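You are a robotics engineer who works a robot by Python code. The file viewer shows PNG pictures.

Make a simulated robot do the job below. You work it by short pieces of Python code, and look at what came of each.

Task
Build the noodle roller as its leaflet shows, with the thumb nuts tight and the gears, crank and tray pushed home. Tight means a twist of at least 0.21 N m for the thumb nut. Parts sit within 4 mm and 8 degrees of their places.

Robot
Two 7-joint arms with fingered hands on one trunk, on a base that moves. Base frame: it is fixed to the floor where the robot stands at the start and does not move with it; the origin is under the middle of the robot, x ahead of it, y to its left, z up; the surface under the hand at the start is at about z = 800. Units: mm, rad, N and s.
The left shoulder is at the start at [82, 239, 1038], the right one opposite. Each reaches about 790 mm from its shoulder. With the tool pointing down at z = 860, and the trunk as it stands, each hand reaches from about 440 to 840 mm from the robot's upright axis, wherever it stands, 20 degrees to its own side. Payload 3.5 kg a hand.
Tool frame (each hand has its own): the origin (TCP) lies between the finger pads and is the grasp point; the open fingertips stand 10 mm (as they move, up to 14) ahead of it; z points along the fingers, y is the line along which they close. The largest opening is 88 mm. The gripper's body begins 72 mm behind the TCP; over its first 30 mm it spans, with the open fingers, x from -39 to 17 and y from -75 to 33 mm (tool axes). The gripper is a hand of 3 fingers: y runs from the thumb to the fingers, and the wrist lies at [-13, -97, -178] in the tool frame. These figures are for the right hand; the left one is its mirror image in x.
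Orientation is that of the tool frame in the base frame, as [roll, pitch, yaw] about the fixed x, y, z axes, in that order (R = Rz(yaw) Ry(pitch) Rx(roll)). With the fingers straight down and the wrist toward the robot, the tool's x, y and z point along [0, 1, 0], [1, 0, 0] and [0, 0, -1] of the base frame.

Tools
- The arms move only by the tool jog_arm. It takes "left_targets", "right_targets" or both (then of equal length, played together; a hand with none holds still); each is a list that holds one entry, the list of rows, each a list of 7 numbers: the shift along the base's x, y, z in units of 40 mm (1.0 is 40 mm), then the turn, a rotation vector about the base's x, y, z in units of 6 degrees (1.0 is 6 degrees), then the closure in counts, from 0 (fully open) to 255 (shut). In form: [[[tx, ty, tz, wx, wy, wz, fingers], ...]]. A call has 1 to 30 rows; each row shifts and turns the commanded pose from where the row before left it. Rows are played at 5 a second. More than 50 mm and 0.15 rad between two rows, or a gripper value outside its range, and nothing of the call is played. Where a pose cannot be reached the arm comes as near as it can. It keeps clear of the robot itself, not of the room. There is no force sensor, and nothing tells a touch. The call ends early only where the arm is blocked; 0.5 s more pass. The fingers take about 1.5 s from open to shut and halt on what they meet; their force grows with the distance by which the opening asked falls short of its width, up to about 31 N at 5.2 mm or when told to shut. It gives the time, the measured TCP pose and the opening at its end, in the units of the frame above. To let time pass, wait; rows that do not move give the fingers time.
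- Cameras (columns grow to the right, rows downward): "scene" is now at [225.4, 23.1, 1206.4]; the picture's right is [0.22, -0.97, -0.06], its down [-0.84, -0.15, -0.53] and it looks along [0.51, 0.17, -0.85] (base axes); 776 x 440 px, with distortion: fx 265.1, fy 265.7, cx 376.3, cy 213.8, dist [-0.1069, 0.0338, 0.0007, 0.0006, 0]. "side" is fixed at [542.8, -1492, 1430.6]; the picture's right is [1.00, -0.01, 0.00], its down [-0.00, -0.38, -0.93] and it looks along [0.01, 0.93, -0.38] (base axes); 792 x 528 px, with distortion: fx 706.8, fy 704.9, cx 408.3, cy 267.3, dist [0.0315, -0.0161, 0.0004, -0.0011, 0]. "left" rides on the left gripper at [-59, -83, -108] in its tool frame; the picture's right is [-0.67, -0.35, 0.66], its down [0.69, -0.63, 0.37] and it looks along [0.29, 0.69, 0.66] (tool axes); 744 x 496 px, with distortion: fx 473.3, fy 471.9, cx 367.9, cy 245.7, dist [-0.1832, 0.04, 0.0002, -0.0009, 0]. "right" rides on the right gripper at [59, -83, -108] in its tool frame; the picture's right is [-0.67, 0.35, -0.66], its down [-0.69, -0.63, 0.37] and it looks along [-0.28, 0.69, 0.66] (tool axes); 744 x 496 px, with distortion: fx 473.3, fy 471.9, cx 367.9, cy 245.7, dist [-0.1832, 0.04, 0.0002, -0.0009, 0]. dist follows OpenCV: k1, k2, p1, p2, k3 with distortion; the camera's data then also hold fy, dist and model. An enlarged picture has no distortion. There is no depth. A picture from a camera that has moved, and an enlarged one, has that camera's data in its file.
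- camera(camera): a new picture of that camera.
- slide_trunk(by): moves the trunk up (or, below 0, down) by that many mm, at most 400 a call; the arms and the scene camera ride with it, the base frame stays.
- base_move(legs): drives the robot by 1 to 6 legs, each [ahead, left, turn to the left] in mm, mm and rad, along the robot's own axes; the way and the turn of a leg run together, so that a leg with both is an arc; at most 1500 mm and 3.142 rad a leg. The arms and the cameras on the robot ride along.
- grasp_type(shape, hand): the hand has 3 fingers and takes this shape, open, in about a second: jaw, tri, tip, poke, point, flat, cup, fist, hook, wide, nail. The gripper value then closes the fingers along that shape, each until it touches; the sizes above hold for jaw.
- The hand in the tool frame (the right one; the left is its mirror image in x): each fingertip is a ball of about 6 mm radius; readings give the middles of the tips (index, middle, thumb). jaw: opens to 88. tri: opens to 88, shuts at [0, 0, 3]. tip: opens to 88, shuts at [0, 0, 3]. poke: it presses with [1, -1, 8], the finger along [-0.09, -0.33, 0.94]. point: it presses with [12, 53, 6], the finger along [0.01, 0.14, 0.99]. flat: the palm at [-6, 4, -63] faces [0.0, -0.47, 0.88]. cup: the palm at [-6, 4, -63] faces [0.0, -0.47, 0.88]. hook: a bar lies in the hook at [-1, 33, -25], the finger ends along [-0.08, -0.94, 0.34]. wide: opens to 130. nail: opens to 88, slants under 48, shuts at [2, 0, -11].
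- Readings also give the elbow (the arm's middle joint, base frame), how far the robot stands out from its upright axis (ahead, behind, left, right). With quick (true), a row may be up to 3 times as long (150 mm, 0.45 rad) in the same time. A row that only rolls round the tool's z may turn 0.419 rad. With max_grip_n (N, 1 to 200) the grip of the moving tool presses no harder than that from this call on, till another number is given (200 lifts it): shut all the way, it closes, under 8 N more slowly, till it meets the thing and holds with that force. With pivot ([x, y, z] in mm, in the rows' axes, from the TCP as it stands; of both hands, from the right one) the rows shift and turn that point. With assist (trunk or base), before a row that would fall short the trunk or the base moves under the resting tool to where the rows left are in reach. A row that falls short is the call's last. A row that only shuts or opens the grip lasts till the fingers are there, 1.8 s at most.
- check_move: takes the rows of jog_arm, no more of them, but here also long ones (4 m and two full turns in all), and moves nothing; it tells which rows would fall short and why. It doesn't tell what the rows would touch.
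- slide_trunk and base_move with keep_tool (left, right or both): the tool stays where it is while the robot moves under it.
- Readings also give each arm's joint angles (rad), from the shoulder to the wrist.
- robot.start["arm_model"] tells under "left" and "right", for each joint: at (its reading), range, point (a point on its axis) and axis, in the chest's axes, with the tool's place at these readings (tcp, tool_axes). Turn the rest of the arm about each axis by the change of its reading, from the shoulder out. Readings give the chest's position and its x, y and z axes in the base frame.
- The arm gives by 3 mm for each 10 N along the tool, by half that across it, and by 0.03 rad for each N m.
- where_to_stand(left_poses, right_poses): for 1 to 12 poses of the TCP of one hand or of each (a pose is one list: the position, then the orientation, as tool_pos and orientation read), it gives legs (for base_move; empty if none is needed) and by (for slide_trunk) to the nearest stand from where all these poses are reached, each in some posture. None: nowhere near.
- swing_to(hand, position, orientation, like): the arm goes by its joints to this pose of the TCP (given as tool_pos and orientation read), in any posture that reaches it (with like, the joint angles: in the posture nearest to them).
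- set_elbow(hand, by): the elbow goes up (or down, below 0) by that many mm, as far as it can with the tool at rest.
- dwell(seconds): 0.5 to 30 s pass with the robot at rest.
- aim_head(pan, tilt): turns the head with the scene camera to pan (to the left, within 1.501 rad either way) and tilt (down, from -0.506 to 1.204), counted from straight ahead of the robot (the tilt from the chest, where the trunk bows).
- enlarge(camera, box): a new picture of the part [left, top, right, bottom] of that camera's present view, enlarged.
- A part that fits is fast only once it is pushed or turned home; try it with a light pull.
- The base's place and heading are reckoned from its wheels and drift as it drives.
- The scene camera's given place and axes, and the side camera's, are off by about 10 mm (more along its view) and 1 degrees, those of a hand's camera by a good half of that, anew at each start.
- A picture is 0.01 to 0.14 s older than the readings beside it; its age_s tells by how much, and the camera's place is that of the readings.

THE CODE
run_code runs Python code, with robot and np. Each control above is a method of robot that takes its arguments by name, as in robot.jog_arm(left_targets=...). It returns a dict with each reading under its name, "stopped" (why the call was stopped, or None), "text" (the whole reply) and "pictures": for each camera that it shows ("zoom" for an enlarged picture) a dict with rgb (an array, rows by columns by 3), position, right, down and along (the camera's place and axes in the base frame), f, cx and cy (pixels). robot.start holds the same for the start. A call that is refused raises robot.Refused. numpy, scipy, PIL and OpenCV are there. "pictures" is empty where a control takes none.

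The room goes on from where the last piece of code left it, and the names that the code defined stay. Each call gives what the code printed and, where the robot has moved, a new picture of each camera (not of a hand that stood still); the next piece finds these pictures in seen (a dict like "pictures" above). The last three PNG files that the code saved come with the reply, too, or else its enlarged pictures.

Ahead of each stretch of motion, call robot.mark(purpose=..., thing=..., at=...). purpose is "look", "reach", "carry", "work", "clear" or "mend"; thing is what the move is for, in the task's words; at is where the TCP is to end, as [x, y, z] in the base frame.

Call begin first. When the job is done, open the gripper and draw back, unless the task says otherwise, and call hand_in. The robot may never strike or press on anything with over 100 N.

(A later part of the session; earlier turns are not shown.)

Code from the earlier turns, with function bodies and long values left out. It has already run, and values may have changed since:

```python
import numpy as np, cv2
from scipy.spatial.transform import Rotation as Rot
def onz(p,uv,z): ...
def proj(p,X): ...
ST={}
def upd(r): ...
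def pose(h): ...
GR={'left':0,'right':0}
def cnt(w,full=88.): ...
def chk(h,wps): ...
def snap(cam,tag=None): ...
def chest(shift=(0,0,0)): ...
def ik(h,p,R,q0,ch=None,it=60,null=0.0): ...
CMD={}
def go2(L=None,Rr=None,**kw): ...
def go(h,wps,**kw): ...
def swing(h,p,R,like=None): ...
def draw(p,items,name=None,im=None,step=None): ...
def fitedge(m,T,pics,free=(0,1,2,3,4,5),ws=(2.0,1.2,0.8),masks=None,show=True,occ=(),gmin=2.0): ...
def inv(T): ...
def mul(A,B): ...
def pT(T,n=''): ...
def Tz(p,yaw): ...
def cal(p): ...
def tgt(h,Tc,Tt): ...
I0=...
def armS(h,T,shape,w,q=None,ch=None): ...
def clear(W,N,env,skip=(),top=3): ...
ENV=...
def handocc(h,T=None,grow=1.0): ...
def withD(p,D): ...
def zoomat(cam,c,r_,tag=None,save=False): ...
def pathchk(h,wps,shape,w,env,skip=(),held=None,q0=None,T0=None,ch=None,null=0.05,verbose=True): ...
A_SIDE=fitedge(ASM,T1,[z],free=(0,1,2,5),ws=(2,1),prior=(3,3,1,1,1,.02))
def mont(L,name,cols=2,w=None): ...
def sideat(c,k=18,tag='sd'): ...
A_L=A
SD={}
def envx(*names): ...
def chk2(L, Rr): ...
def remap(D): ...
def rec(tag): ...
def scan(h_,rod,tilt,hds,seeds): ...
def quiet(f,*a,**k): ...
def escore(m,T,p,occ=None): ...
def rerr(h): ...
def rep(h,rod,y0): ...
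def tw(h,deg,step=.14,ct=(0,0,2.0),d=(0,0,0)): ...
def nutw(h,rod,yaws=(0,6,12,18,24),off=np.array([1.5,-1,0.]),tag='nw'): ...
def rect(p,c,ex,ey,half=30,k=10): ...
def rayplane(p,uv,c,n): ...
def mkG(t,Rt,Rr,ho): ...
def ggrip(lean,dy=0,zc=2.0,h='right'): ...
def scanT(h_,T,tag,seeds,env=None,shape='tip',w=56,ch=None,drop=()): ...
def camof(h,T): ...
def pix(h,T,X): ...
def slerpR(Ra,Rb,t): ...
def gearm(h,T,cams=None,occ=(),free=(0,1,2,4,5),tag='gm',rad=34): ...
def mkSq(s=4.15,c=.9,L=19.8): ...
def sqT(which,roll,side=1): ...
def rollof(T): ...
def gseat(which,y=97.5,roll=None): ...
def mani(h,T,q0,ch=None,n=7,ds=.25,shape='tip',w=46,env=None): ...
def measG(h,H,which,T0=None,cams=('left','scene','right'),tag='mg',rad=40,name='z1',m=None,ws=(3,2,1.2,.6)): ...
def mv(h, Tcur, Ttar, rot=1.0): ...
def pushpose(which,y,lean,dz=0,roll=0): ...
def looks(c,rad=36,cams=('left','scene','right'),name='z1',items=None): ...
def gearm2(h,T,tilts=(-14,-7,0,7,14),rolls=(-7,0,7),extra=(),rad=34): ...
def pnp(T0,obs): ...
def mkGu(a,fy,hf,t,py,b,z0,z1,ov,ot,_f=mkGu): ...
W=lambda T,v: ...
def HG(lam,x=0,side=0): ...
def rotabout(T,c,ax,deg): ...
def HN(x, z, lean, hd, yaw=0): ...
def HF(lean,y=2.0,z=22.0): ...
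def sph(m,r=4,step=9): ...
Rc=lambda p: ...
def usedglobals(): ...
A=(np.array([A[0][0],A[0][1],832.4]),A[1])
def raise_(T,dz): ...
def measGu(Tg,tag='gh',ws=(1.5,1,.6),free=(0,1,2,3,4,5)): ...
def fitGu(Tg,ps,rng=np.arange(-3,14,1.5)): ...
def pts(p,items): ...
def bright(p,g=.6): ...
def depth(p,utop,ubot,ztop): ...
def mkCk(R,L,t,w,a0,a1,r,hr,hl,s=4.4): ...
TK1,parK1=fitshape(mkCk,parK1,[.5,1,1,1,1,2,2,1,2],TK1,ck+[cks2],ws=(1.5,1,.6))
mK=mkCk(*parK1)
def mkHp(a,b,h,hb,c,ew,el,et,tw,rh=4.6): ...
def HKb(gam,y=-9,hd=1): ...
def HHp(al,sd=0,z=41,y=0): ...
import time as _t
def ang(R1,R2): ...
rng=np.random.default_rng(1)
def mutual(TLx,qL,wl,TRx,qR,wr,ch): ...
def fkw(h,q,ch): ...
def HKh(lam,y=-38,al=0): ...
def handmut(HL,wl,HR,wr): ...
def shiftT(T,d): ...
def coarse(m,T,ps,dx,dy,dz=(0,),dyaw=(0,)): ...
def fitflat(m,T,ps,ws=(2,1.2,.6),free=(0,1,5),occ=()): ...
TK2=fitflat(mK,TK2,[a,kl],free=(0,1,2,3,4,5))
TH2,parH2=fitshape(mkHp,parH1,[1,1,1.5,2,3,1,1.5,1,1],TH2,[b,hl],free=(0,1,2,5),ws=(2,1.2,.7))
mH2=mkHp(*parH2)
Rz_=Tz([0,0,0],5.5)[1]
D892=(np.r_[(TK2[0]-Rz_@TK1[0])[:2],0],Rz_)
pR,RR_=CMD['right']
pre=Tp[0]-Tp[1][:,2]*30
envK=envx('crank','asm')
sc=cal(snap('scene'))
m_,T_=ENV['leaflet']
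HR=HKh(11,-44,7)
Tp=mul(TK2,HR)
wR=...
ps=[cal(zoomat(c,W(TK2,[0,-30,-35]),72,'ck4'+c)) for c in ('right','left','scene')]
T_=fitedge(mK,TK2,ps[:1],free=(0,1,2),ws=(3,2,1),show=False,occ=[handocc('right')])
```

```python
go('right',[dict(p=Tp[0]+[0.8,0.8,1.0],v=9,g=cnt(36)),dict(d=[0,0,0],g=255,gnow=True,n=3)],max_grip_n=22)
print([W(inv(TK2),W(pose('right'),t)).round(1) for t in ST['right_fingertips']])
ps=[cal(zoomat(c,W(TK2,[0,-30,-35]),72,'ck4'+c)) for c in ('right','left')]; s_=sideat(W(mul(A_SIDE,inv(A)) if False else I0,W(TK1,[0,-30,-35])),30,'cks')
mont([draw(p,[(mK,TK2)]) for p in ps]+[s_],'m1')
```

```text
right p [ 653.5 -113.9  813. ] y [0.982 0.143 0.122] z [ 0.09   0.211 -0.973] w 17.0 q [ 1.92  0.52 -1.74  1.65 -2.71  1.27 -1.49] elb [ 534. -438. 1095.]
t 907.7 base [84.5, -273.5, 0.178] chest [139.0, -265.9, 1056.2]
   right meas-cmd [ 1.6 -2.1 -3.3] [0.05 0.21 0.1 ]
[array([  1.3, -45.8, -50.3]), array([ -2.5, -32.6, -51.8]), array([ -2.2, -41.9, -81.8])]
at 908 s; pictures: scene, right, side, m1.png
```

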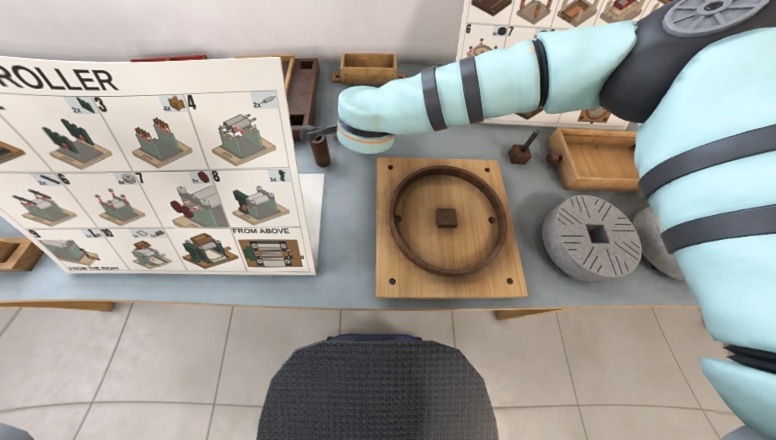

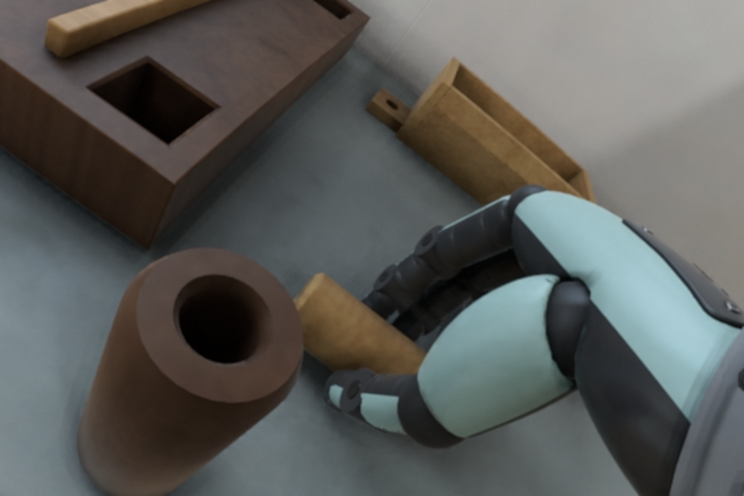

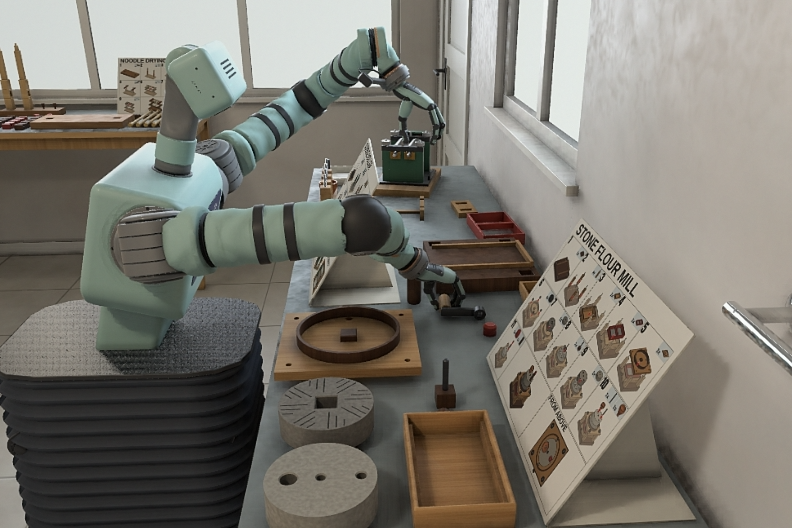

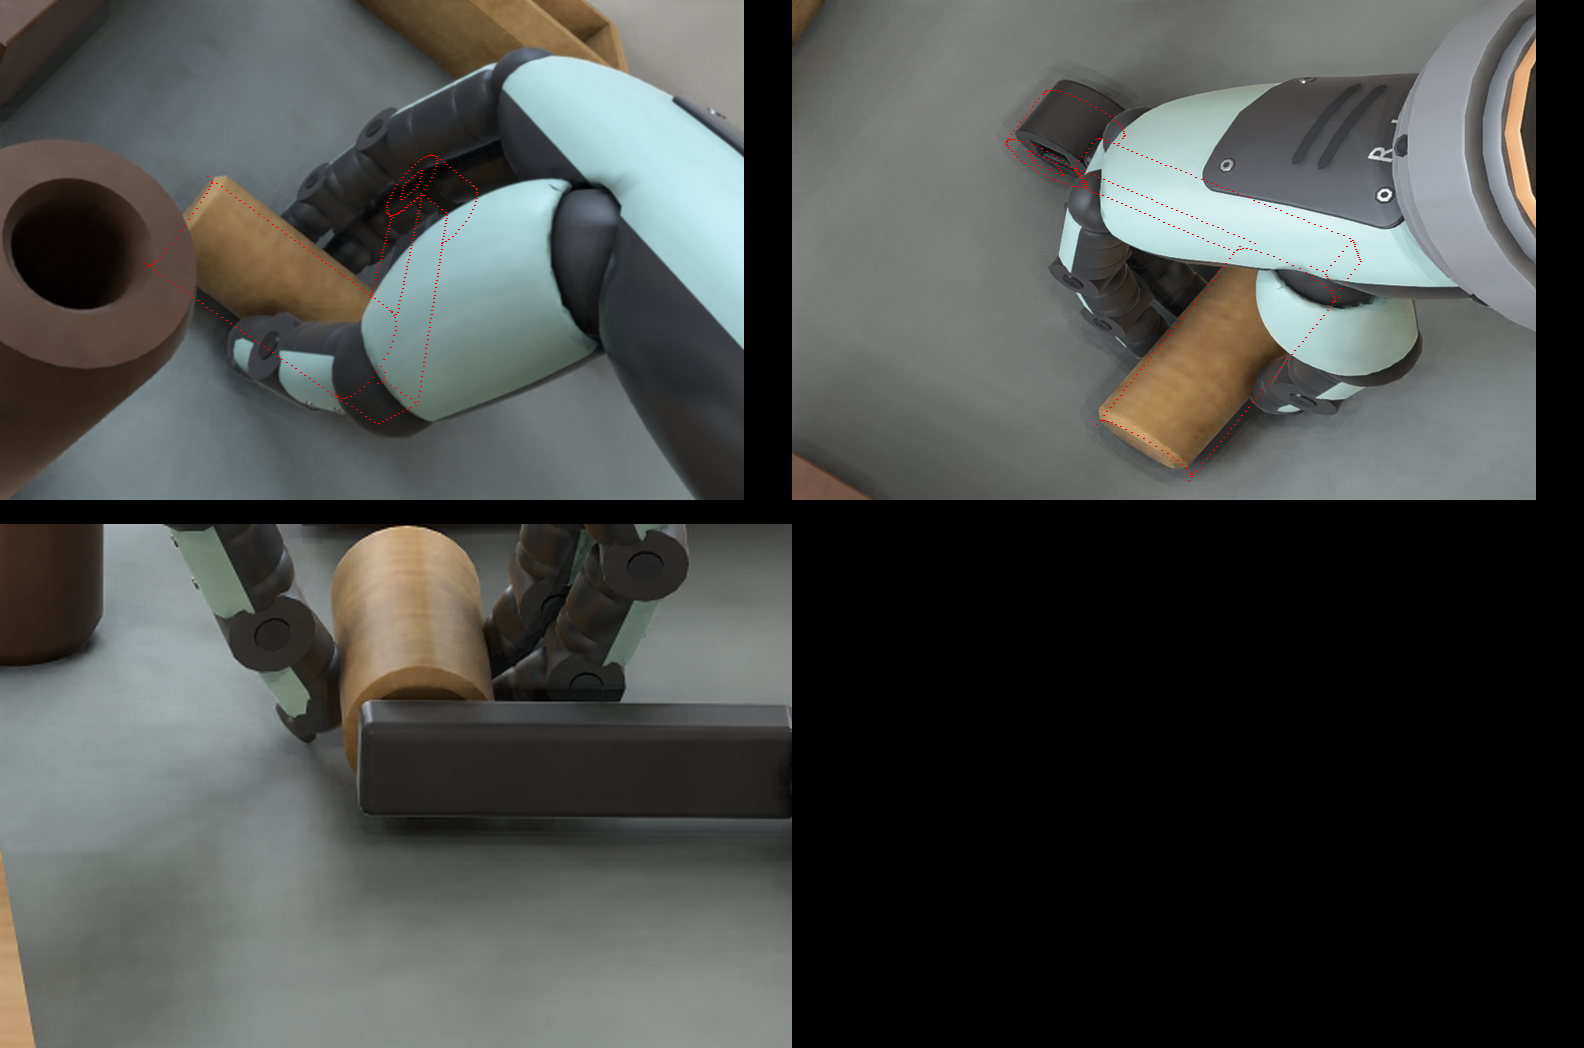

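```python
robot.mark(purpose='carry',thing='crank',at=W(D892,[580,-280,1050]).tolist())
T0=mul(inv(pose('right')),shiftT(TK2,[1.5,-1,1.5]))
go('right',[dict(d=[0,-2,10],v=5),dict(d=[2,-14,24],v=12)])
Tk=mul(pose('right'),T0)
ps=[cal(zoomat(c,W(Tk,[0,-30,-35]),72,'ck4'+c)) for c in ('right','left')]; s_=sideat(W(mul(inv(D892),Tk),[0,-30,-35])+[-15,0,0],36,'cks')
sd_=withD(s_,mul(mul(D892,mul((np.array([-12,0,0.]),np.eye(3)),A_L)),SD['rel']))
mont([draw(p,[(mK,Tk)]) for p in ps+[sd_]],'m1')
```

```text
right p [ 655.6 -129.   846. ] y [0.982 0.144 0.122] z [ 0.089  0.213 -0.973] w 17.0 q [ 1.98  0.61 -1.72  1.73 -2.66  1.28 -1.52] elb [ 536. -459. 1120.]
t 909.4 base [84.5, -273.5, 0.178] chest [139.0, -266.1, 1056.2]
   right meas-cmd [ 1.7 -1.2 -4.3] [0.16 0.23 0.16]
at 909 s; pictures: scene, right, side, m1.png
```

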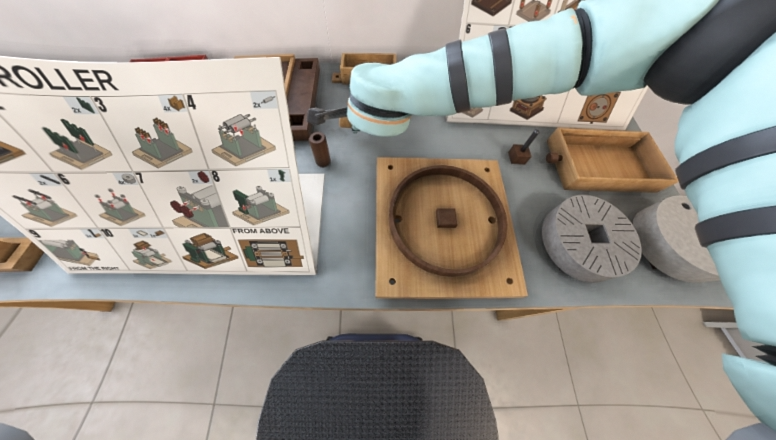

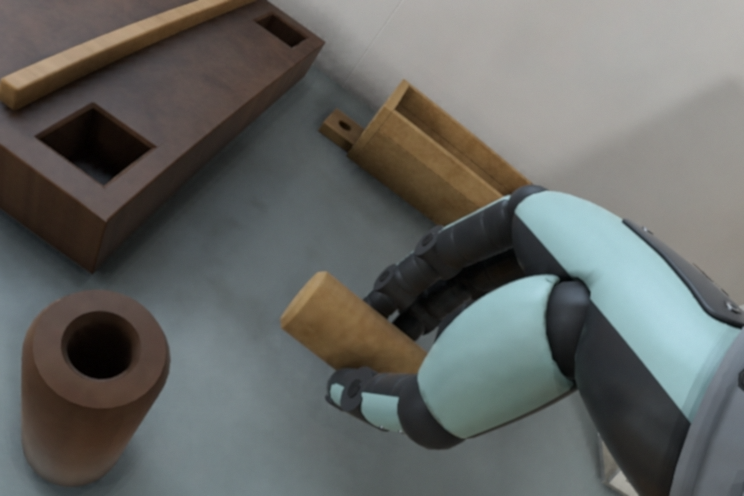

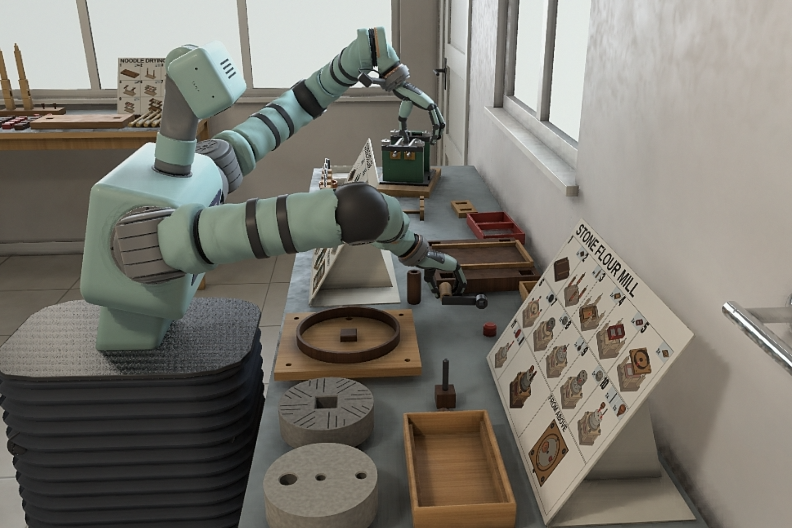

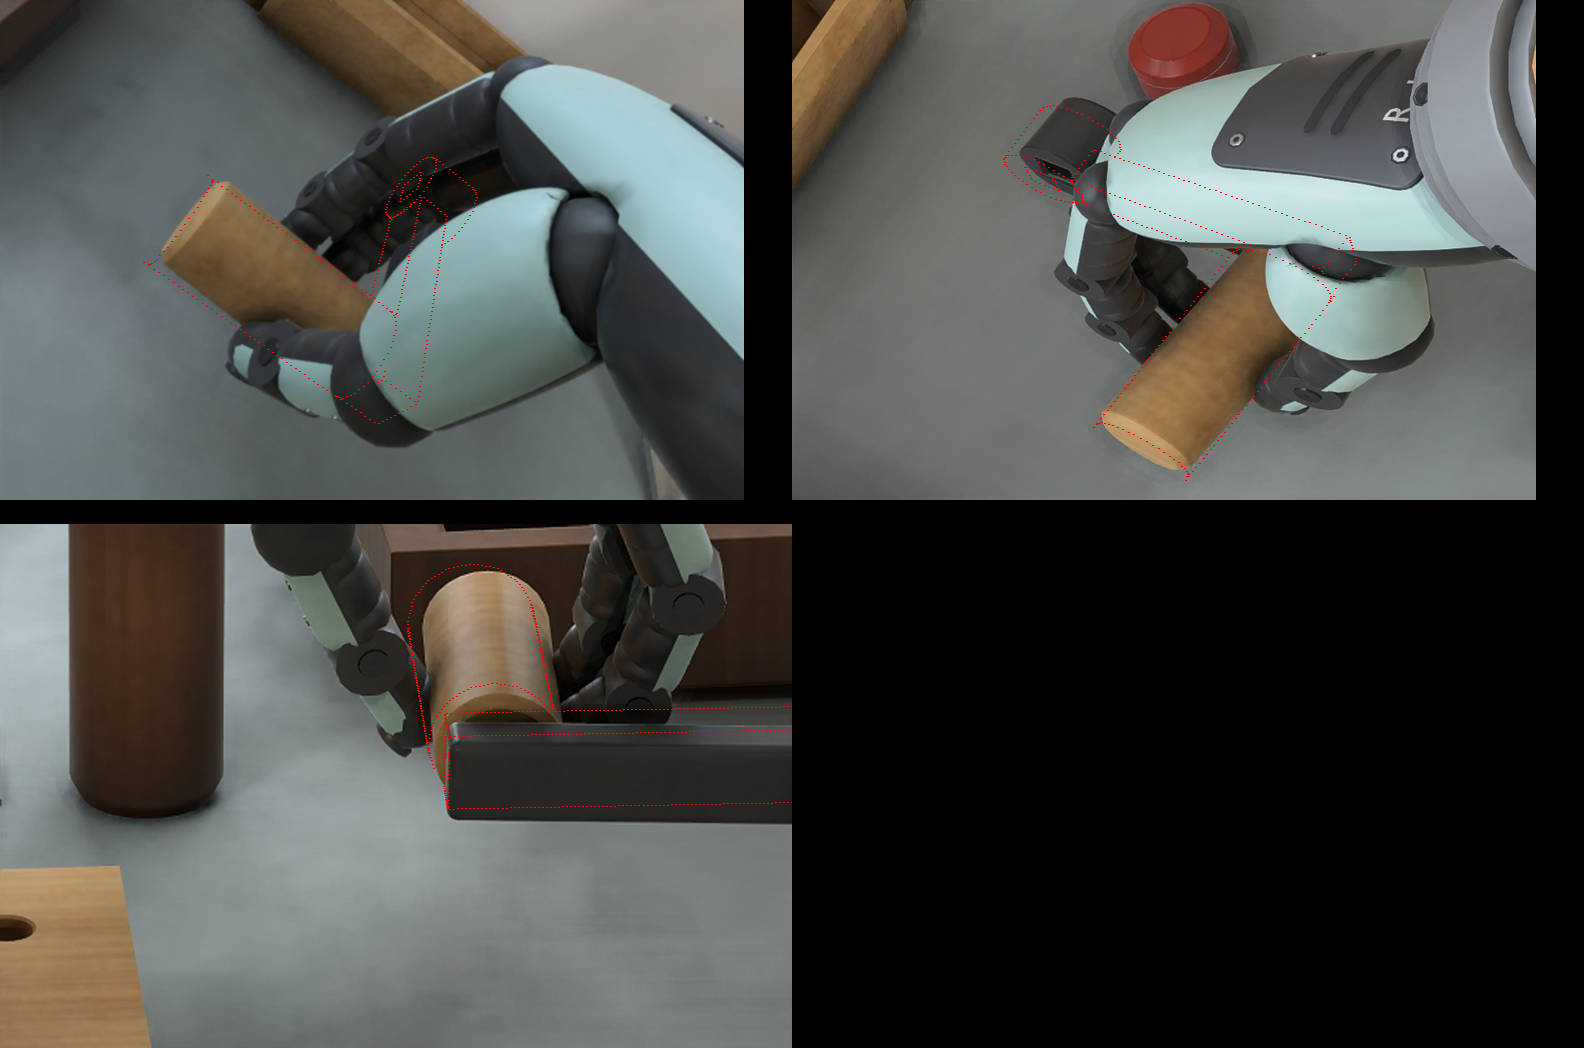

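```python
Tk=fitedge(mK,Tk,ps,ws=(3,2,1.2,.6),show=False,occ=[handocc('right')]); HKr=mul(inv(pose('right')),Tk); HRa=inv(HKr); print(HRa[0].round(1),HRa[1].T.round(2),HR[0].round(1))
envF=envx('crank','asm'); ch=chest(); HL=HKb(52)
pR,RR_=CMD['right']; w1=[dict(p=pR+[8,-120,85],v=30)]
q1,T1_=pathchk('right',w1,'jaw',20,envF)
qLc=np.array(ST['left_joint angles'])
R0=D892[1]@np.array([[0.64,-0.74,0.2],[0.58,0.31,-0.75],[0.5,0.6,0.63]]).T; R0=Rot.from_matrix(R0).as_matrix(); p0=W(D892,[590,-280,1090])
out=[]; t0=_t.time()
while _t.time()-t0<45:
    T=(p0+rng.normal(size=3)*[35,45,35],Rot.from_rotvec(rng.normal(size=3)*.25).as_matrix()@R0); TR_=mul(T,HRa); TL_=mul(T,HL)
    qR,eR,mR,_=ik('right',*TR_,np.array([1.8,1.2,-1.6,1.7,-2.1,-1.3,-.7]),ch,it=25,null=.05)
    if eR>1 or mR<.4 or abs(qR[5])<.5: continue
    qL,eL,mL,_=ik('left',*TL_,qLc,ch,it=25,null=.05)
    if eL>1 or mL<.4: continue
    mu=mutual(TL_,qL,40,TR_,qR,20,ch)
    if mu[3][0]<45 or mu[4][0]<45: continue
    out.append((np.abs(qR-q1).sum()+np.abs(qL-qLc).sum()+(T[0][2]-1050)/150,min(mR,mL),T,qR,qL,mu))
out.sort(key=lambda o:o[0]); print(len(out))
for o in out[:8]: print(round(o[0],1),round(o[1],2),o[2][0].round(),o[3].round(1),o[4].round(1),o[5][0],o[5][3:],o[2][1].T.round(2).tolist(),pix('left',mul(o[2],HL),o[2][0]).round(),proj(sc,o[2][0][None]).round())
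```

```text
[ -2.3 -41.8 -66.2] [[ 0.14 -0.99 -0.06]
 [ 0.14 -0.04  0.99]
 [-0.98 -0.15  0.14]] [  3.4 -43.3 -68.2]
  wp 0 [ 662. -248.  935.] (23.5, 'leaflet', 'cable')  m 0.23 e 0 [ 2.15  1.05 -1.78  2.03 -2.46  1.18 -1.65] [ 502. -578. 1188.]
147
6.2 0.53 [ 561. -165. 1124.] [ 1.6  1.1 -1.5  1.9 -1.9 -1.2 -1.2] [ 2.   1.  -0.9  2.   2.  -1.6  1. ] 17 ((83.9, 'leaflet', 'ttip'), (102.5, 'mspin', 'wrist')) [[0.71, -0.68, 0.17], [0.62, 0.5, -0.61], [0.33, 0.54, 0.78]] [[386. 355.]] [[355. -29.]]
6.3 0.63 [ 583. -156. 1117.] [ 1.6  1.1 -1.5  1.9 -1.9 -1.2 -1.3] [ 1.9  1.  -0.8  1.9  2.  -1.6  0.9] 17 ((72.4, 'leaflet', 'upper'), (100.8, 'mspin', 'wrist')) [[0.68, -0.72, 0.15], [0.62, 0.44, -0.65], [0.4, 0.53, 0.75]] [[386. 355.]] [[351. -31.]]
6.4 0.5 [ 569. -193. 1126.] [ 1.6  1.2 -1.4  2.  -1.9 -1.1 -1.5] [ 2.   0.9 -0.8  1.9  1.9 -1.6  0.8] 17 ((70.7, 'leaflet', 'upper'), (98.9, 'mspin', 'wrist')) [[0.58, -0.8, 0.18], [0.72, 0.39, -0.57], [0.38, 0.46, 0.8]] [[386. 355.]] [[389. -32.]]
6.4 0.61 [ 573. -201. 1101.] [ 1.6  1.2 -1.5  1.8 -2.  -1.3 -0.9] [ 2.   0.9 -0.9  1.9  1.9 -1.6  1.2] 17 ((73.6, 'leaflet', 'upper'), (78.8, 'mspin', 'wrist')) [[0.79, -0.59, 0.15], [0.49, 0.47, -0.73], [0.36, 0.65, 0.66]] [[386. 355.]] [[397.  -1.]]
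6.4 0.63 [ 587. -185. 1093.] [ 1.6  1.1 -1.5  1.8 -1.9 -1.3 -1.2] [ 1.9  0.9 -0.9  1.9  1.9 -1.6  1. ] 17 ((62.3, 'leaflet', 'upper'), (65.2, 'mspin', 'wrist')) [[0.72, -0.69, 0.13], [0.57, 0.47, -0.68], [0.4, 0.56, 0.72]] [[386. 355.]] [[382.  -0.]]
6.5 0.62 [ 577. -188. 1087.] [ 1.9  1.3 -1.7  1.8 -2.1 -1.2 -0.4] [ 1.8  1.  -0.8  1.9  2.  -1.3  1.2] 17 ((49.2, 'leaflet', 'upper'), (133.9, 'mspin', 'wrist')) [[0.88, -0.44, 0.15], [0.26, 0.19, -0.95], [0.39, 0.88, 0.28]] [[386. 355.]] [[383.  11.]]
6.5 0.71 [ 603. -189. 1107.] [ 1.7  1.2 -1.6  1.8 -1.9 -1.2 -0.8] [ 1.9  0.9 -0.9  1.7  2.1 -1.6  1. ] 17 ((57.9, 'leaflet', 'upper'), (98.3, 'mspin', 'wrist')) [[0.79, -0.6, 0.09], [0.38, 0.38, -0.84], [0.47, 0.7, 0.53]] [[386. 355.]] [[389. -24.]]
6.6 0.56 [ 576. -215. 1135.] [ 1.6  1.3 -1.5  2.  -1.8 -1.3 -1.2] [ 2.1  0.8 -0.9  1.7  2.1 -1.7  1. ] 17 ((89.7, 'leaflet', 'upper'), (91.1, 'mspin', 'wrist')) [[0.71, -0.7, 0.08], [0.56, 0.49, -0.67], [0.43, 0.51, 0.74]] [[386. 355.]] [[418. -46.]]
at 909 s; pictures: none, as the robot has not moved
```

```python
o=out[4]; THo=o[2]; TRo=mul(THo,HRa); qRo=o[3]; qLo=o[4]
SK=np.array([[0,-8,0,14]]+[[0,-12,-z,8] for z in range(15,80,8)]+[[0,-y,-68,12] for y in range(28,70,10)],float)
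def jpath(h,qa,qb,w,env,held=None,n=12,other=None):
    ch=chest()
    for s in np.linspace(0,1,n+1):
        q=np.array(qa)*(1-s)+np.array(qb)*s; T=fkw(h,q,ch); W_,N_=armS(h,T,'jaw',w,q,ch); c=clear(W_,N_,env,(),1)[0]; hb=''; mu=''
        if held is not None:
            Tp_=mul(T,held[1]); Wp=np.c_[held[0][:,:3]@Tp_[1].T+Tp_[0],held[0][:,3]]; hb=clear(Wp,np.array(['part']*len(Wp)),env,(),1)[0]
        if other is not None:
            d=np.linalg.norm(W_[:,None,:3]-other[None,:,:3],axis=2)-W_[:,None,3]-other[None,:,3]; mu=round(d.min())
        print('  %.2f'%s,T[0].round(),c,hb,mu)
WLn,_N=armS('left',CMD['left'],'jaw',42,qLc,ch)
jpath('right',q1,qRo,20,envF,(SK,HKr),other=WLn)
```

```text
0.00 [ 662. -248.  935.] (101.6, 'plate', 'ttip') (62.4, 'mleaf', 'part') 224
  0.08 [ 655. -223.  932.] (97.6, 'plate', 'ttip') (81.4, 'mleaf', 'part') 227
  0.17 [ 645. -200.  934.] (95.8, 'plate', 'ttip') (90.6, 'redcap', 'part') 229
  0.25 [ 633. -181.  940.] (97.3, 'plate', 'ttip') (94.9, 'plate', 'part') 230
  0.33 [ 621. -166.  950.] (102.8, 'tube', 'itip') (96.7, 'plate', 'part') 213
  0.42 [ 608. -156.  964.] (102.0, 'tube', 'mtip') (95.8, 'leaflet', 'part') 197
  0.50 [ 595. -151.  980.] (103.1, 'leaflet', 'ttip') (77.7, 'leaflet', 'part') 184
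  0.58 [ 583. -153.  998.] (88.4, 'leaflet', 'itip') (65.0, 'leaflet', 'part') 174
  0.67 [ 572. -160. 1017.] (76.3, 'leaflet', 'itip') (62.2, 'leaflet', 'part') 170
  0.75 [ 562. -173. 1035.] (74.9, 'leaflet', 'itip') (72.2, 'leaflet', 'part') 171
  0.83 [ 553. -191. 1051.] (85.0, 'leaflet', 'mtip') (83.2, 'leaflet', 'part') 182
  0.92 [ 544. -214. 1064.] (80.2, 'mspin', 'wrist') (88.1, 'leaflet', 'part') 201
  1.00 [ 535. -240. 1073.] (65.2, 'mspin', 'wrist') (104.7, 'leaflet', 'part') 224
at 909 s; pictures: none, as the robot has not moved
```

```python
robot.mark(purpose='carry',thing='crank',at=TRo[0].tolist())
go('right',w1)
swing('right',TRo[0],TRo[1],like=qRo.tolist())
print(CMD['right'][0],pose('right')[0],GR)
Tk=mul(pose('right'),HKr)
ps=[cal(zoomat(c,W(Tk,[0,-30,-35]),72,'ck5'+c)) for c in ('right','left')]
mont([draw(p,[(mK,Tk)]) for p in ps],'m1')
```

```text
right p [ 663.2 -249.3  933.5] y [0.982 0.143 0.125] z [ 0.092  0.217 -0.972] w 16.5 q [ 2.09  1.07 -1.7   2.04 -2.48  1.22 -1.7 ] elb [ 501. -585. 1176.]
t 910.9 base [84.5, -273.5, 0.178] chest [139.3, -267.8, 1054.6]
   right meas-cmd [ 1.3 -1.5 -1.8] [0.36 0.09 0.13]
Traceback (most recent call last):
  File "code450", line 3, in <module>
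    swing('right',TRo[0],TRo[1],like=qRo.tolist())
    ~~~~~^^^^^^^^^^^^^^^^^^^^^^^^^^^^^^^^^^^^^^^^^
Refused: it found no way there; nothing moved
at 911 s; pictures: scene, right, side
```

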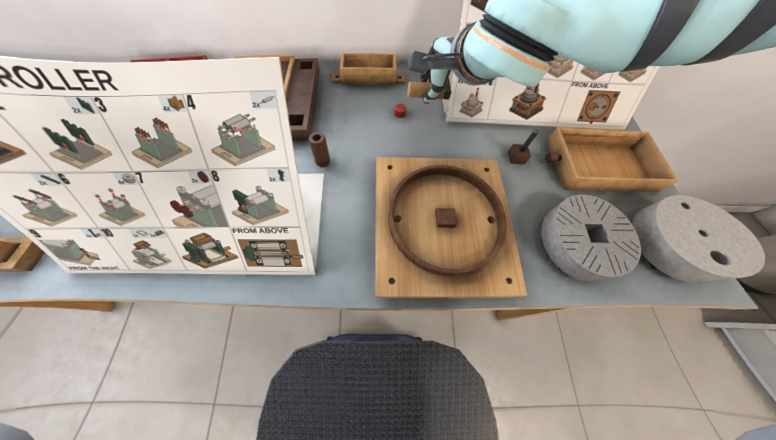

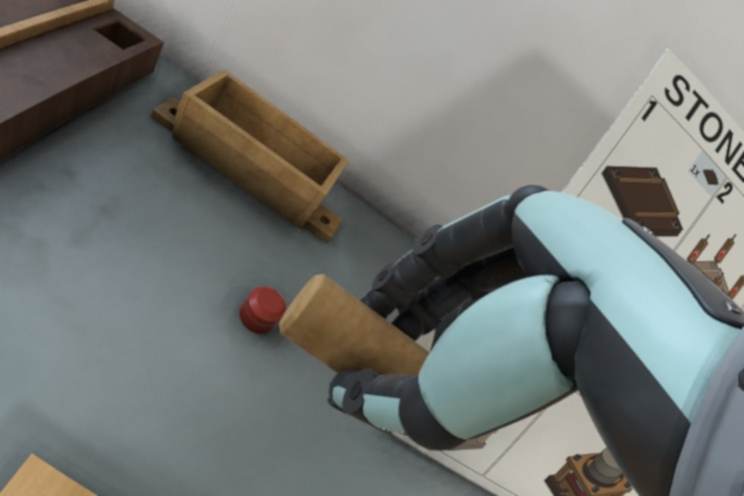

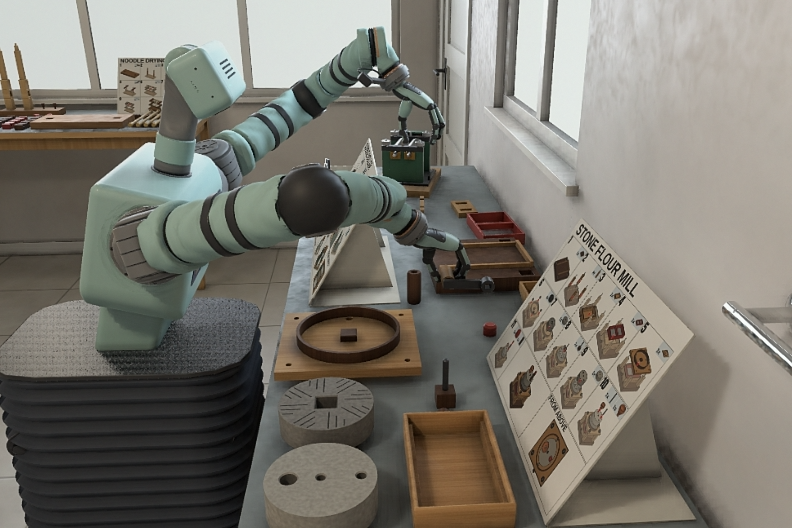

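```python
print(chk('right',[dict(p=TRo[0],R=TRo[1])])['text'][:400])
qa=np.array(ST['right_joint angles']); ch=chest()
def jwps(h,qa,qb,n=10):
    T0=fkw(h,np.array(qa),ch); dp=CMD[h][0]-T0[0]; dR=CMD[h][1]@T0[1].T; out=[]
    for s in np.linspace(0,1,n+1)[1:]:
        T=fkw(h,np.array(qa)*(1-s)+np.array(qb)*s,ch); out.append(dict(p=T[0]+dp*(1-s),R=slerpR(dR,np.eye(3),s)@T[1]))
    return out
wj=jwps('right',qa,qRo,14)
print(quiet(chk,'right',wj)['text'][:900])
```

```text
right 5 rows: every row is in reach
right fingertips at the last pose, as now bent (base frame): [[538.0, -234.0, 1086.0], [544.0, -225.0, 1076.0], [527.0, -245.0, 1060.0]]
every row is in reach
right fingertips at the last pose, as now bent (base frame): [[538.0, -234.0, 1086.0], [544.0, -225.0, 1076.0], [527.0, -245.0, 1060.0]]
every row is in reach
right fingertips at the last pose, as now bent (base frame): [[538.0, -236.0, 1085.0], [544.0, -227.0, 1075.0], [527.0, -246.0, 1058.0]]
at 911 s; pictures: scene, side
```

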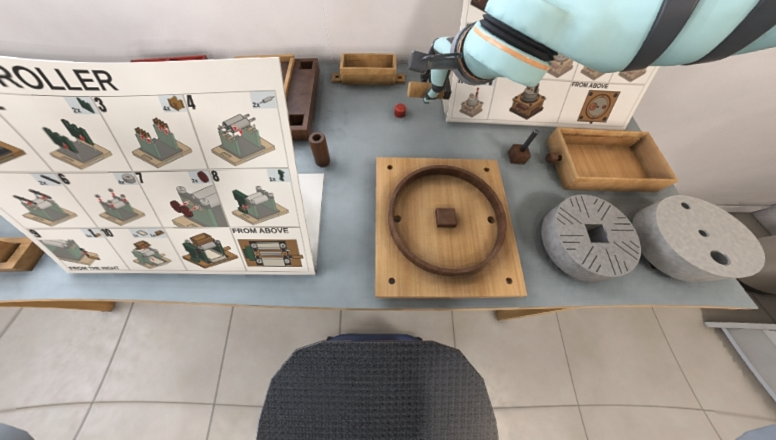

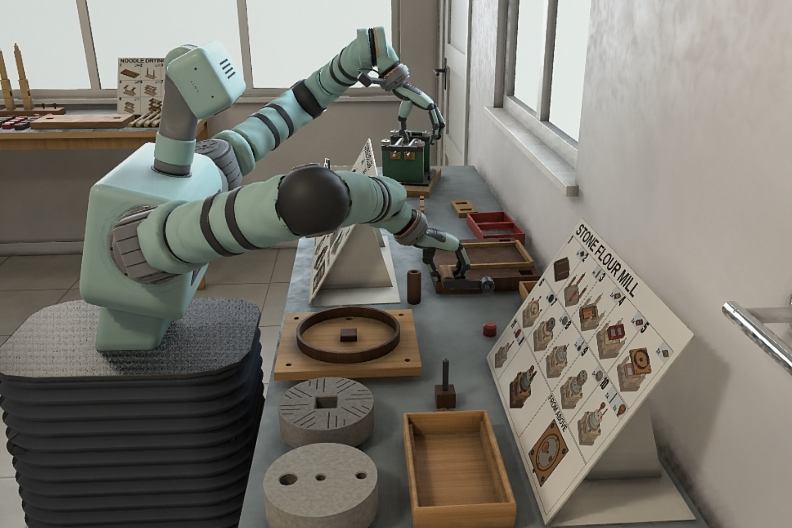

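```python
wj=jwps('right',qa,qRo,20)
for w_ in wj: w_.update(v=45,w=.148)
qq,_=pathchk('right',wj[:13],'jaw',20,envF,verbose=False); print(qq.round(2))
go('right',wj[:13])
print(ST['right_elbow'] if 'right_elbow' in ST else '')
qq,_=pathchk('right',wj[13:],'jaw',20,envF)
```

```text
[ 1.95  1.1  -1.81  1.9  -1.84 -0.55 -1.48]
right p [ 578.9 -163.2 1009. ] y [0.689 0.595 0.413] z [-0.492  0.803 -0.336] w 16.6 q [ 1.92  1.12 -1.79  1.9  -1.86 -0.55 -1.48] elb [ 505. -606. 1137.]
t 914.0 base [84.5, -273.5, 0.178] chest [138.4, -265.9, 1056.8]
   right meas-cmd [ 1.6 -3.2 -4. ] [ 0.01 -0.03 -0.2 ]
[505.4, -606.5, 1137.2]
  wp 0 [ 571. -166. 1024.] (77.3, 'leaflet', 'itip')  m 0.63 e 0 [ 1.89  1.11 -1.77  1.88 -1.88 -0.66 -1.41] [ 508. -610. 1128.]
  wp 1 [ 564. -175. 1034.] (77.8, 'leaflet', 'itip')  m 0.64 e 0 [ 1.85  1.12 -1.74  1.87 -1.88 -0.78 -1.36] [ 508. -614. 1120.]
  wp 2 [ 558. -185. 1044.] (83.1, 'leaflet', 'itip')  m 0.65 e 0 [ 1.81  1.12 -1.71  1.86 -1.89 -0.89 -1.32] [ 507. -619. 1112.]
  wp 3 [ 552. -197. 1053.] (90.0, 'leaflet', 'mtip')  m 0.66 e 0 [ 1.77  1.13 -1.68  1.85 -1.89 -1.   -1.27] [ 506. -623. 1103.]
  wp 4 [ 547. -210. 1061.] (81.2, 'mspin', 'wrist')  m 0.67 e 0 [ 1.73  1.14 -1.65  1.84 -1.88 -1.12 -1.24] [ 505. -627. 1095.]
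  wp 5 [ 541. -225. 1067.] (72.2, 'mspin', 'wrist')  m 0.68 e 0 [ 1.68  1.14 -1.62  1.83 -1.87 -1.23 -1.2 ] [ 504. -632. 1086.]
  wp 6 [ 535. -241. 1072.] (63.2, 'mspin', 'wrist')  m 0.69 e 0 [ 1.64  1.15 -1.58  1.82 -1.87 -1.34 -1.17] [ 502. -636. 1078.]
at 914 s; pictures: scene, right, side
```

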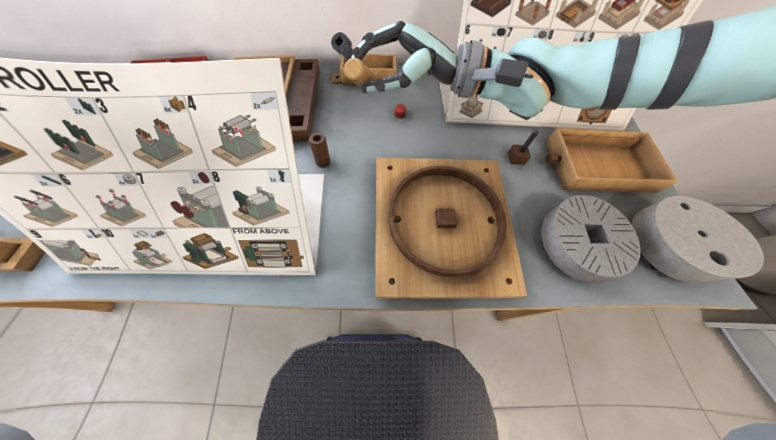

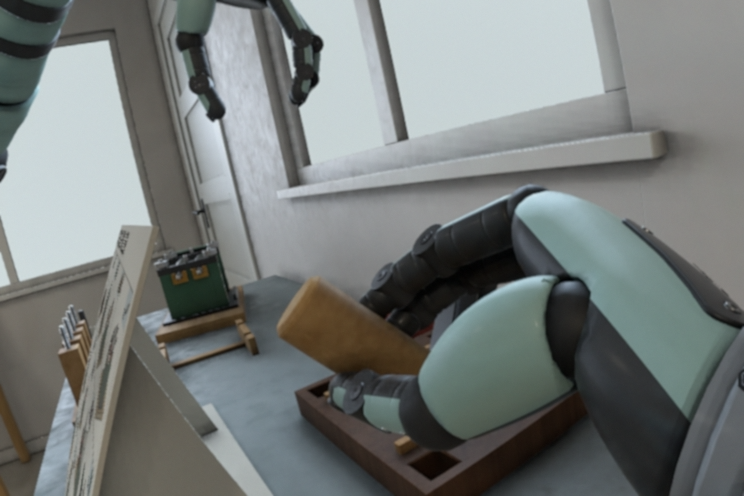

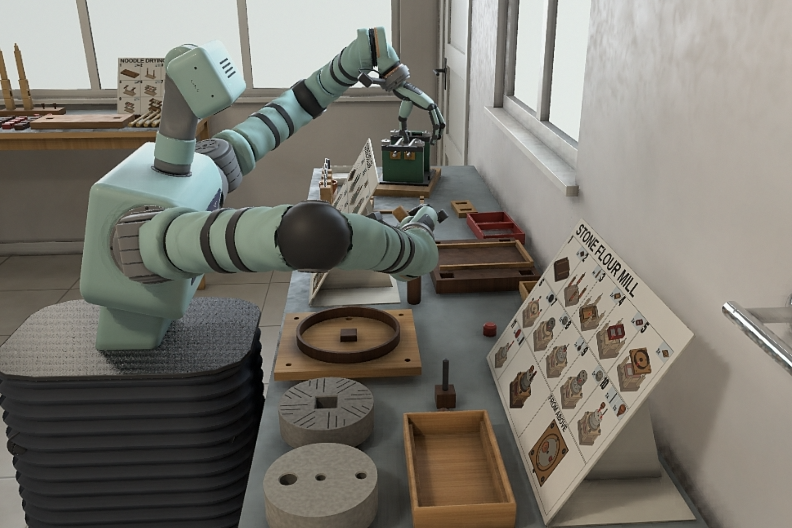

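```python
Tk=mul(pose('right'),HKr)
ps=[cal(zoomat(c,W(Tk,[0,-30,-35]),72,'ck5'+c)) for c in ('right','left','scene')]
im0=[draw(p,[(mK,Tk)]) for p in ps]
Tk2=fitedge(mK,Tk,ps,ws=(4,3,2,1.2,.6),show=False,occ=[handocc('right')]); print(mul(inv(Tk),Tk2)[0].round(1),np.degrees(Rot.from_matrix(mul(inv(Tk),Tk2)[1]).as_rotvec()).round(1))
mont([draw(p,[(mK,Tk2)]) for p in ps]+im0[2:],'m1')
```

```text
[ 0.7 -3.4  3.4] [ 2.2  0.8 -3.9]
at 914 s; pictures: m1.png
```

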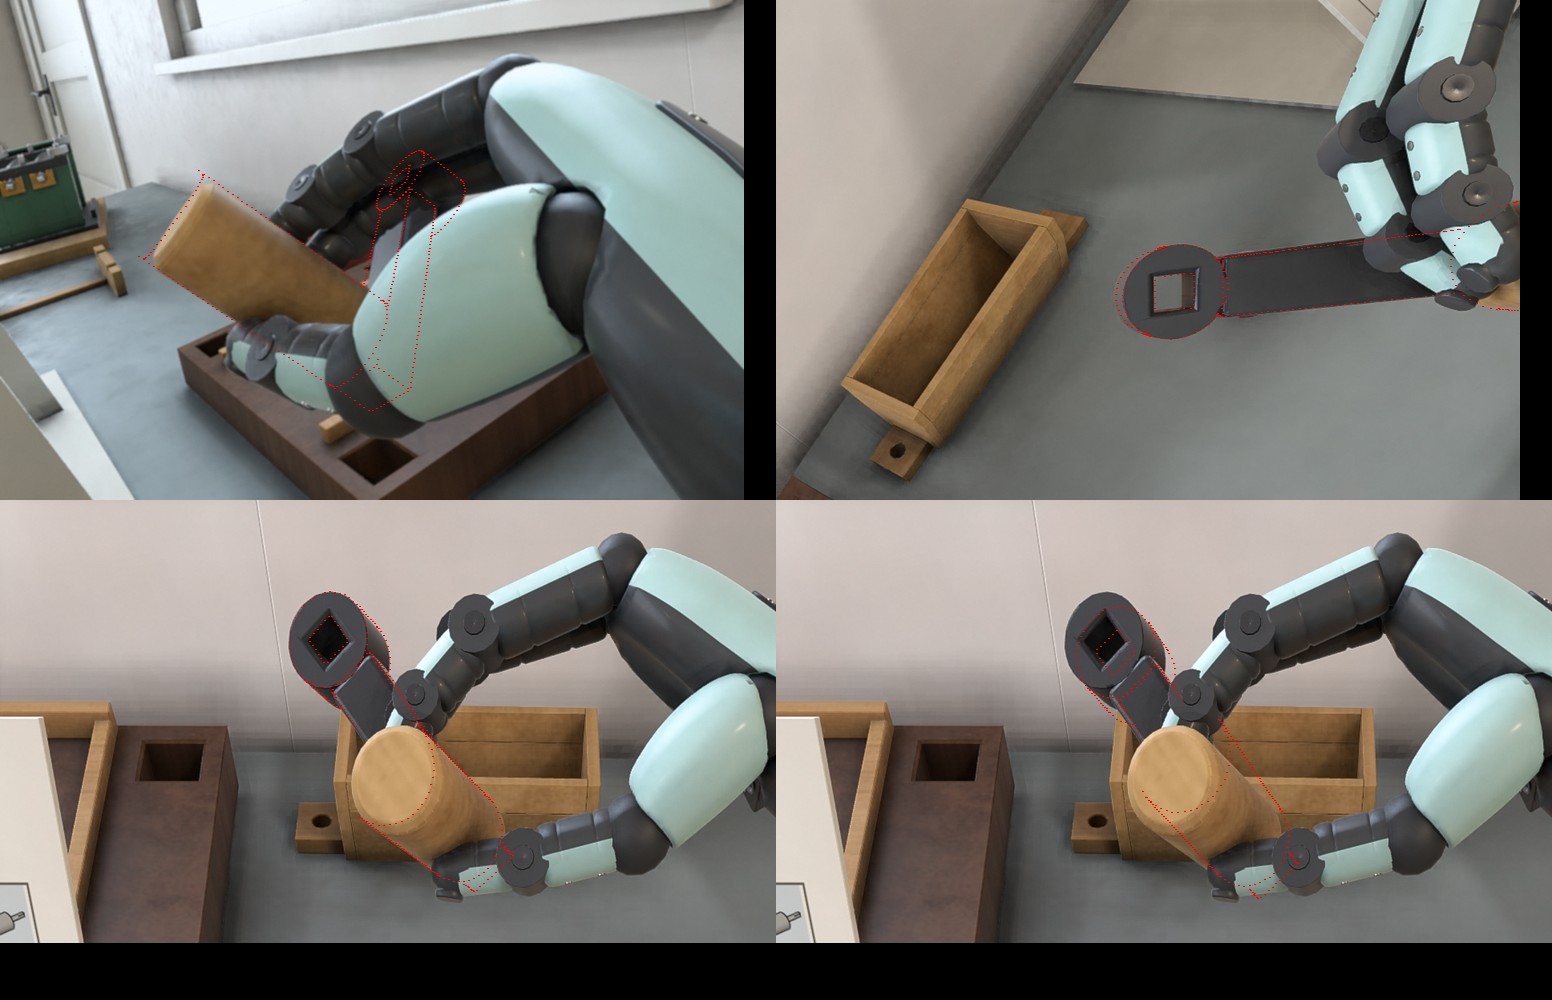

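```python
HKr=mul(inv(pose('right')),Tk2); HRa=inv(HKr); qa=np.array(ST['right_joint angles']); ch=chest(); sc=cal(snap('scene'))
out2=[]; t0=_t.time()
while _t.time()-t0<50:
    s=rng.random(); T=(np.array([570,-170,1050])+rng.normal(size=3)*[35,50,25],Rot.from_rotvec(rng.normal(size=3)*.2).as_matrix()@slerpR(Tk2[1],THo[1],s)); TR_=mul(T,HRa); TL_=mul(T,HL)
    v=proj(sc,T[0][None])[0][1]
    if v<22: continue
    qL,eL,mL,_=ik('left',*TL_,qLc,ch,it=25,null=.05)
    if eL>1 or mL<.3: continue
    qR,eR,mR,_=ik('right',*TR_,qa,ch,it=25,null=.05)
    if eR>1 or mR<.3 or abs(qR[5])<.45: continue
    mu=mutual(TL_,qL,40,TR_,qR,20,ch)
    if mu[3][0]<35 or mu[4][0]<45: continue
    out2.append((np.abs(qR-qa).sum()+np.abs(qL-qLc).sum(),min(mR,mL),T,qR,qL,mu,v))
out2.sort(key=lambda o:o[0]); print(len(out2))
for o in out2[:8]: print(round(o[0],1),round(o[1],2),o[2][0].round(),o[3].round(1),o[4].round(1),o[5][0],o[5][3:],round(o[6]))
```

```text
48
2.8 0.41 [ 534. -178. 1089.] [ 1.6  1.1 -1.6  1.9 -1.9 -1.4 -1.2] [ 2.   1.  -0.9  2.1  1.9 -1.7  1.2] 17 ((71.6, 'leaflet', 'ttip'), (70.7, 'plate', 'wrist')) 31
3.1 0.4 [ 505. -201. 1066.] [ 1.6  1.2 -1.7  2.1 -1.9 -1.3 -1. ] [ 2.   1.  -1.   2.1  2.  -1.6  1.4] 17 ((85.1, 'leaflet', 'upper'), (67.6, 'plate', 'wrist')) 76
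3.1 0.54 [ 581. -151. 1044.] [ 1.6  1.1 -1.6  2.  -1.7 -1.1 -1.3] [ 1.8  1.  -0.9  1.8  2.2 -1.6  0.8] 17 ((38.1, 'leaflet', 'upper'), (49.7, 'plate', 'wrist')) 46
3.2 0.49 [ 564. -188. 1065.] [ 1.5  1.2 -1.6  2.  -1.7 -1.2 -1.3] [ 1.9  0.9 -0.9  1.9  2.1 -1.6  0.9] 17 ((52.9, 'leaflet', 'upper'), (53.0, 'plate', 'wrist')) 40
3.2 0.45 [ 559. -174. 1057.] [ 1.7  1.2 -1.7  2.1 -1.8 -1.1 -1.1] [ 1.8  1.  -0.8  1.9  2.1 -1.4  0.9] 17 ((42.9, 'leaflet', 'upper'), (90.0, 'mspin', 'wrist')) 48
3.2 0.35 [ 522. -163. 1087.] [ 1.8  1.3 -1.7  2.2 -1.8 -1.  -1.2] [ 1.8  1.2 -0.8  2.1  2.  -1.3  1. ] 17 ((55.1, 'leaflet', 'ttip'), (108.3, 'leaflet', 'mtip')) 39
3.2 0.32 [ 510. -179. 1075.] [ 1.7  1.3 -1.7  2.2 -1.8 -1.1 -1.3] [ 1.8  1.1 -0.8  2.2  2.  -1.4  1.1] 17 ((69.3, 'leaflet', 'ttip'), (100.2, 'plate', 'wrist')) 61
3.3 0.5 [ 551. -202. 1072.] [ 1.8  1.3 -1.8  2.  -1.9 -1.2 -0.8] [ 1.9  1.  -0.9  1.9  2.  -1.5  1.2] 17 ((52.3, 'leaflet', 'upper'), (85.3, 'mspin', 'wrist')) 42
at 914 s; pictures: none, as the robot has not moved
```

```python
o=out2[3]; THo=o[2]; TRo=tgt('right',Tk2,THo); TLo=mul(THo,HL)
wR=[dict(p=TRo[0],R=TRo[1],v=20,w=.1)]
preL=TLo[0]-TLo[1][:,2]*28
wL=[dict(p=TLo[0]-TLo[1][:,2]*90+[0,0,15],R=slerpR(CMD['left'][1],TLo[1],.85),v=22,g=cnt(40)),dict(p=preL,R=TLo[1],v=20)]
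pathchk('right',wR,'jaw',20,envF,held=(SK,HKr)); qq,_=pathchk('left',wL+[dict(p=TLo[0])],'jaw',42,envF)
t_=quiet(chk2,L=wL,Rr=wR)['text']; print(t_[:200])
if t_.startswith('every row'):
    robot.mark(purpose='reach',thing='crank',at=TLo[0].tolist())
    go2(L=wL,Rr=wR)
    print(quiet(chk,'left',[dict(p=TLo[0])])['text'][:200])
    Tk=mul(pose('right'),HKr)
    ps=[cal(zoomat(c,W(Tk,[0,-20,-25]),60,'ck5'+c)) for c in ('left','scene')]
    Tk3=fitedge(mK,Tk,ps,ws=(4,3,2,1.2,.6),show=False,occ=[handocc('right'),handocc('left')]); print(mul(inv(Tk),Tk3)[0].round(1),np.degrees(Rot.from_matrix(mul(inv(Tk),Tk3)[1]).as_rotvec()).round(1))
    mont([draw(p,[(mK,Tk3)]) for p in ps],'m1')
```

```text
wp 0 [ 505. -242. 1058.] (58.2, 'plate', 'wrist') (64.9, 'leaflet', 'part') m 0.49 e 0 [ 1.53  1.18 -1.57  2.03 -1.75 -1.23 -1.29] [ 492. -653. 1059.]
  wp 0 [ 556. -193. 1180.] (87.3, 'leaflet', 'ttip')  m 0.56 e 0 [ 2.16  0.88 -0.91  1.63  2.3  -1.8   1.03] [ 389.  106. 1209.]
  wp 1 [ 558. -192. 1103.] (62.8, 'leaflet', 'upper')  m 0.59 e 0 [ 1.95  0.89 -0.87  1.81  2.15 -1.67  0.92] [ 401.  128. 1155.]
  wp 2 [ 559. -192. 1076.] (48.1, 'leaflet', 'upper')  m 0.65 e 0 [ 1.88  0.9  -0.88  1.87  2.08 -1.62  0.93] [ 402.  133. 1138.]
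every row is in reach
left fingertips at the last pose, as now bent (base frame): [[573.0, -217.0, 1100.0], [583.0, -208.0, 1101.0], [539.0, -173.0, 1099.0]]
right fingertips at the last pose, as now 
left p [ 559.8 -193.6 1103.9] y [ 0.672 -0.74   0.019] z [ 0.035  0.007 -0.999] w 40.5 q [ 1.97  0.89 -0.87  1.8   2.16 -1.68  0.94] elb [ 401.  126. 1156.]
right p [ 506.2 -244.4 1053.8] y [0.647 0.429 0.631] z [-0.682  0.695  0.228] w 17.0 q [ 1.57  1.2  -1.61  2.05 -1.72 -1.25 -1.3 ] elb [ 493. -654. 1066.]
t 917.9 base [84.5, -273.5, 0.178] chest [139.9, -266.1, 1053.2]
   left meas-cmd [ 1.7 -1.4  0.4] [ 0.04  0.1  -0.12]
   right meas-cmd [ 1.4 -2.6 -4.4] [-0.01  0.07 -0.12]
every row is in reach
left fingertips at the last pose, as now bent (base frame): [[572.0, -215.0, 1072.0], [582.0, -206.0, 1073.0], [540.0, -172.0, 1071.0]]
[-0.2  4.1 -4. ] [-3.1  1.6  1.5]
at 918 s; pictures: scene, right, left, side, m1.png
```

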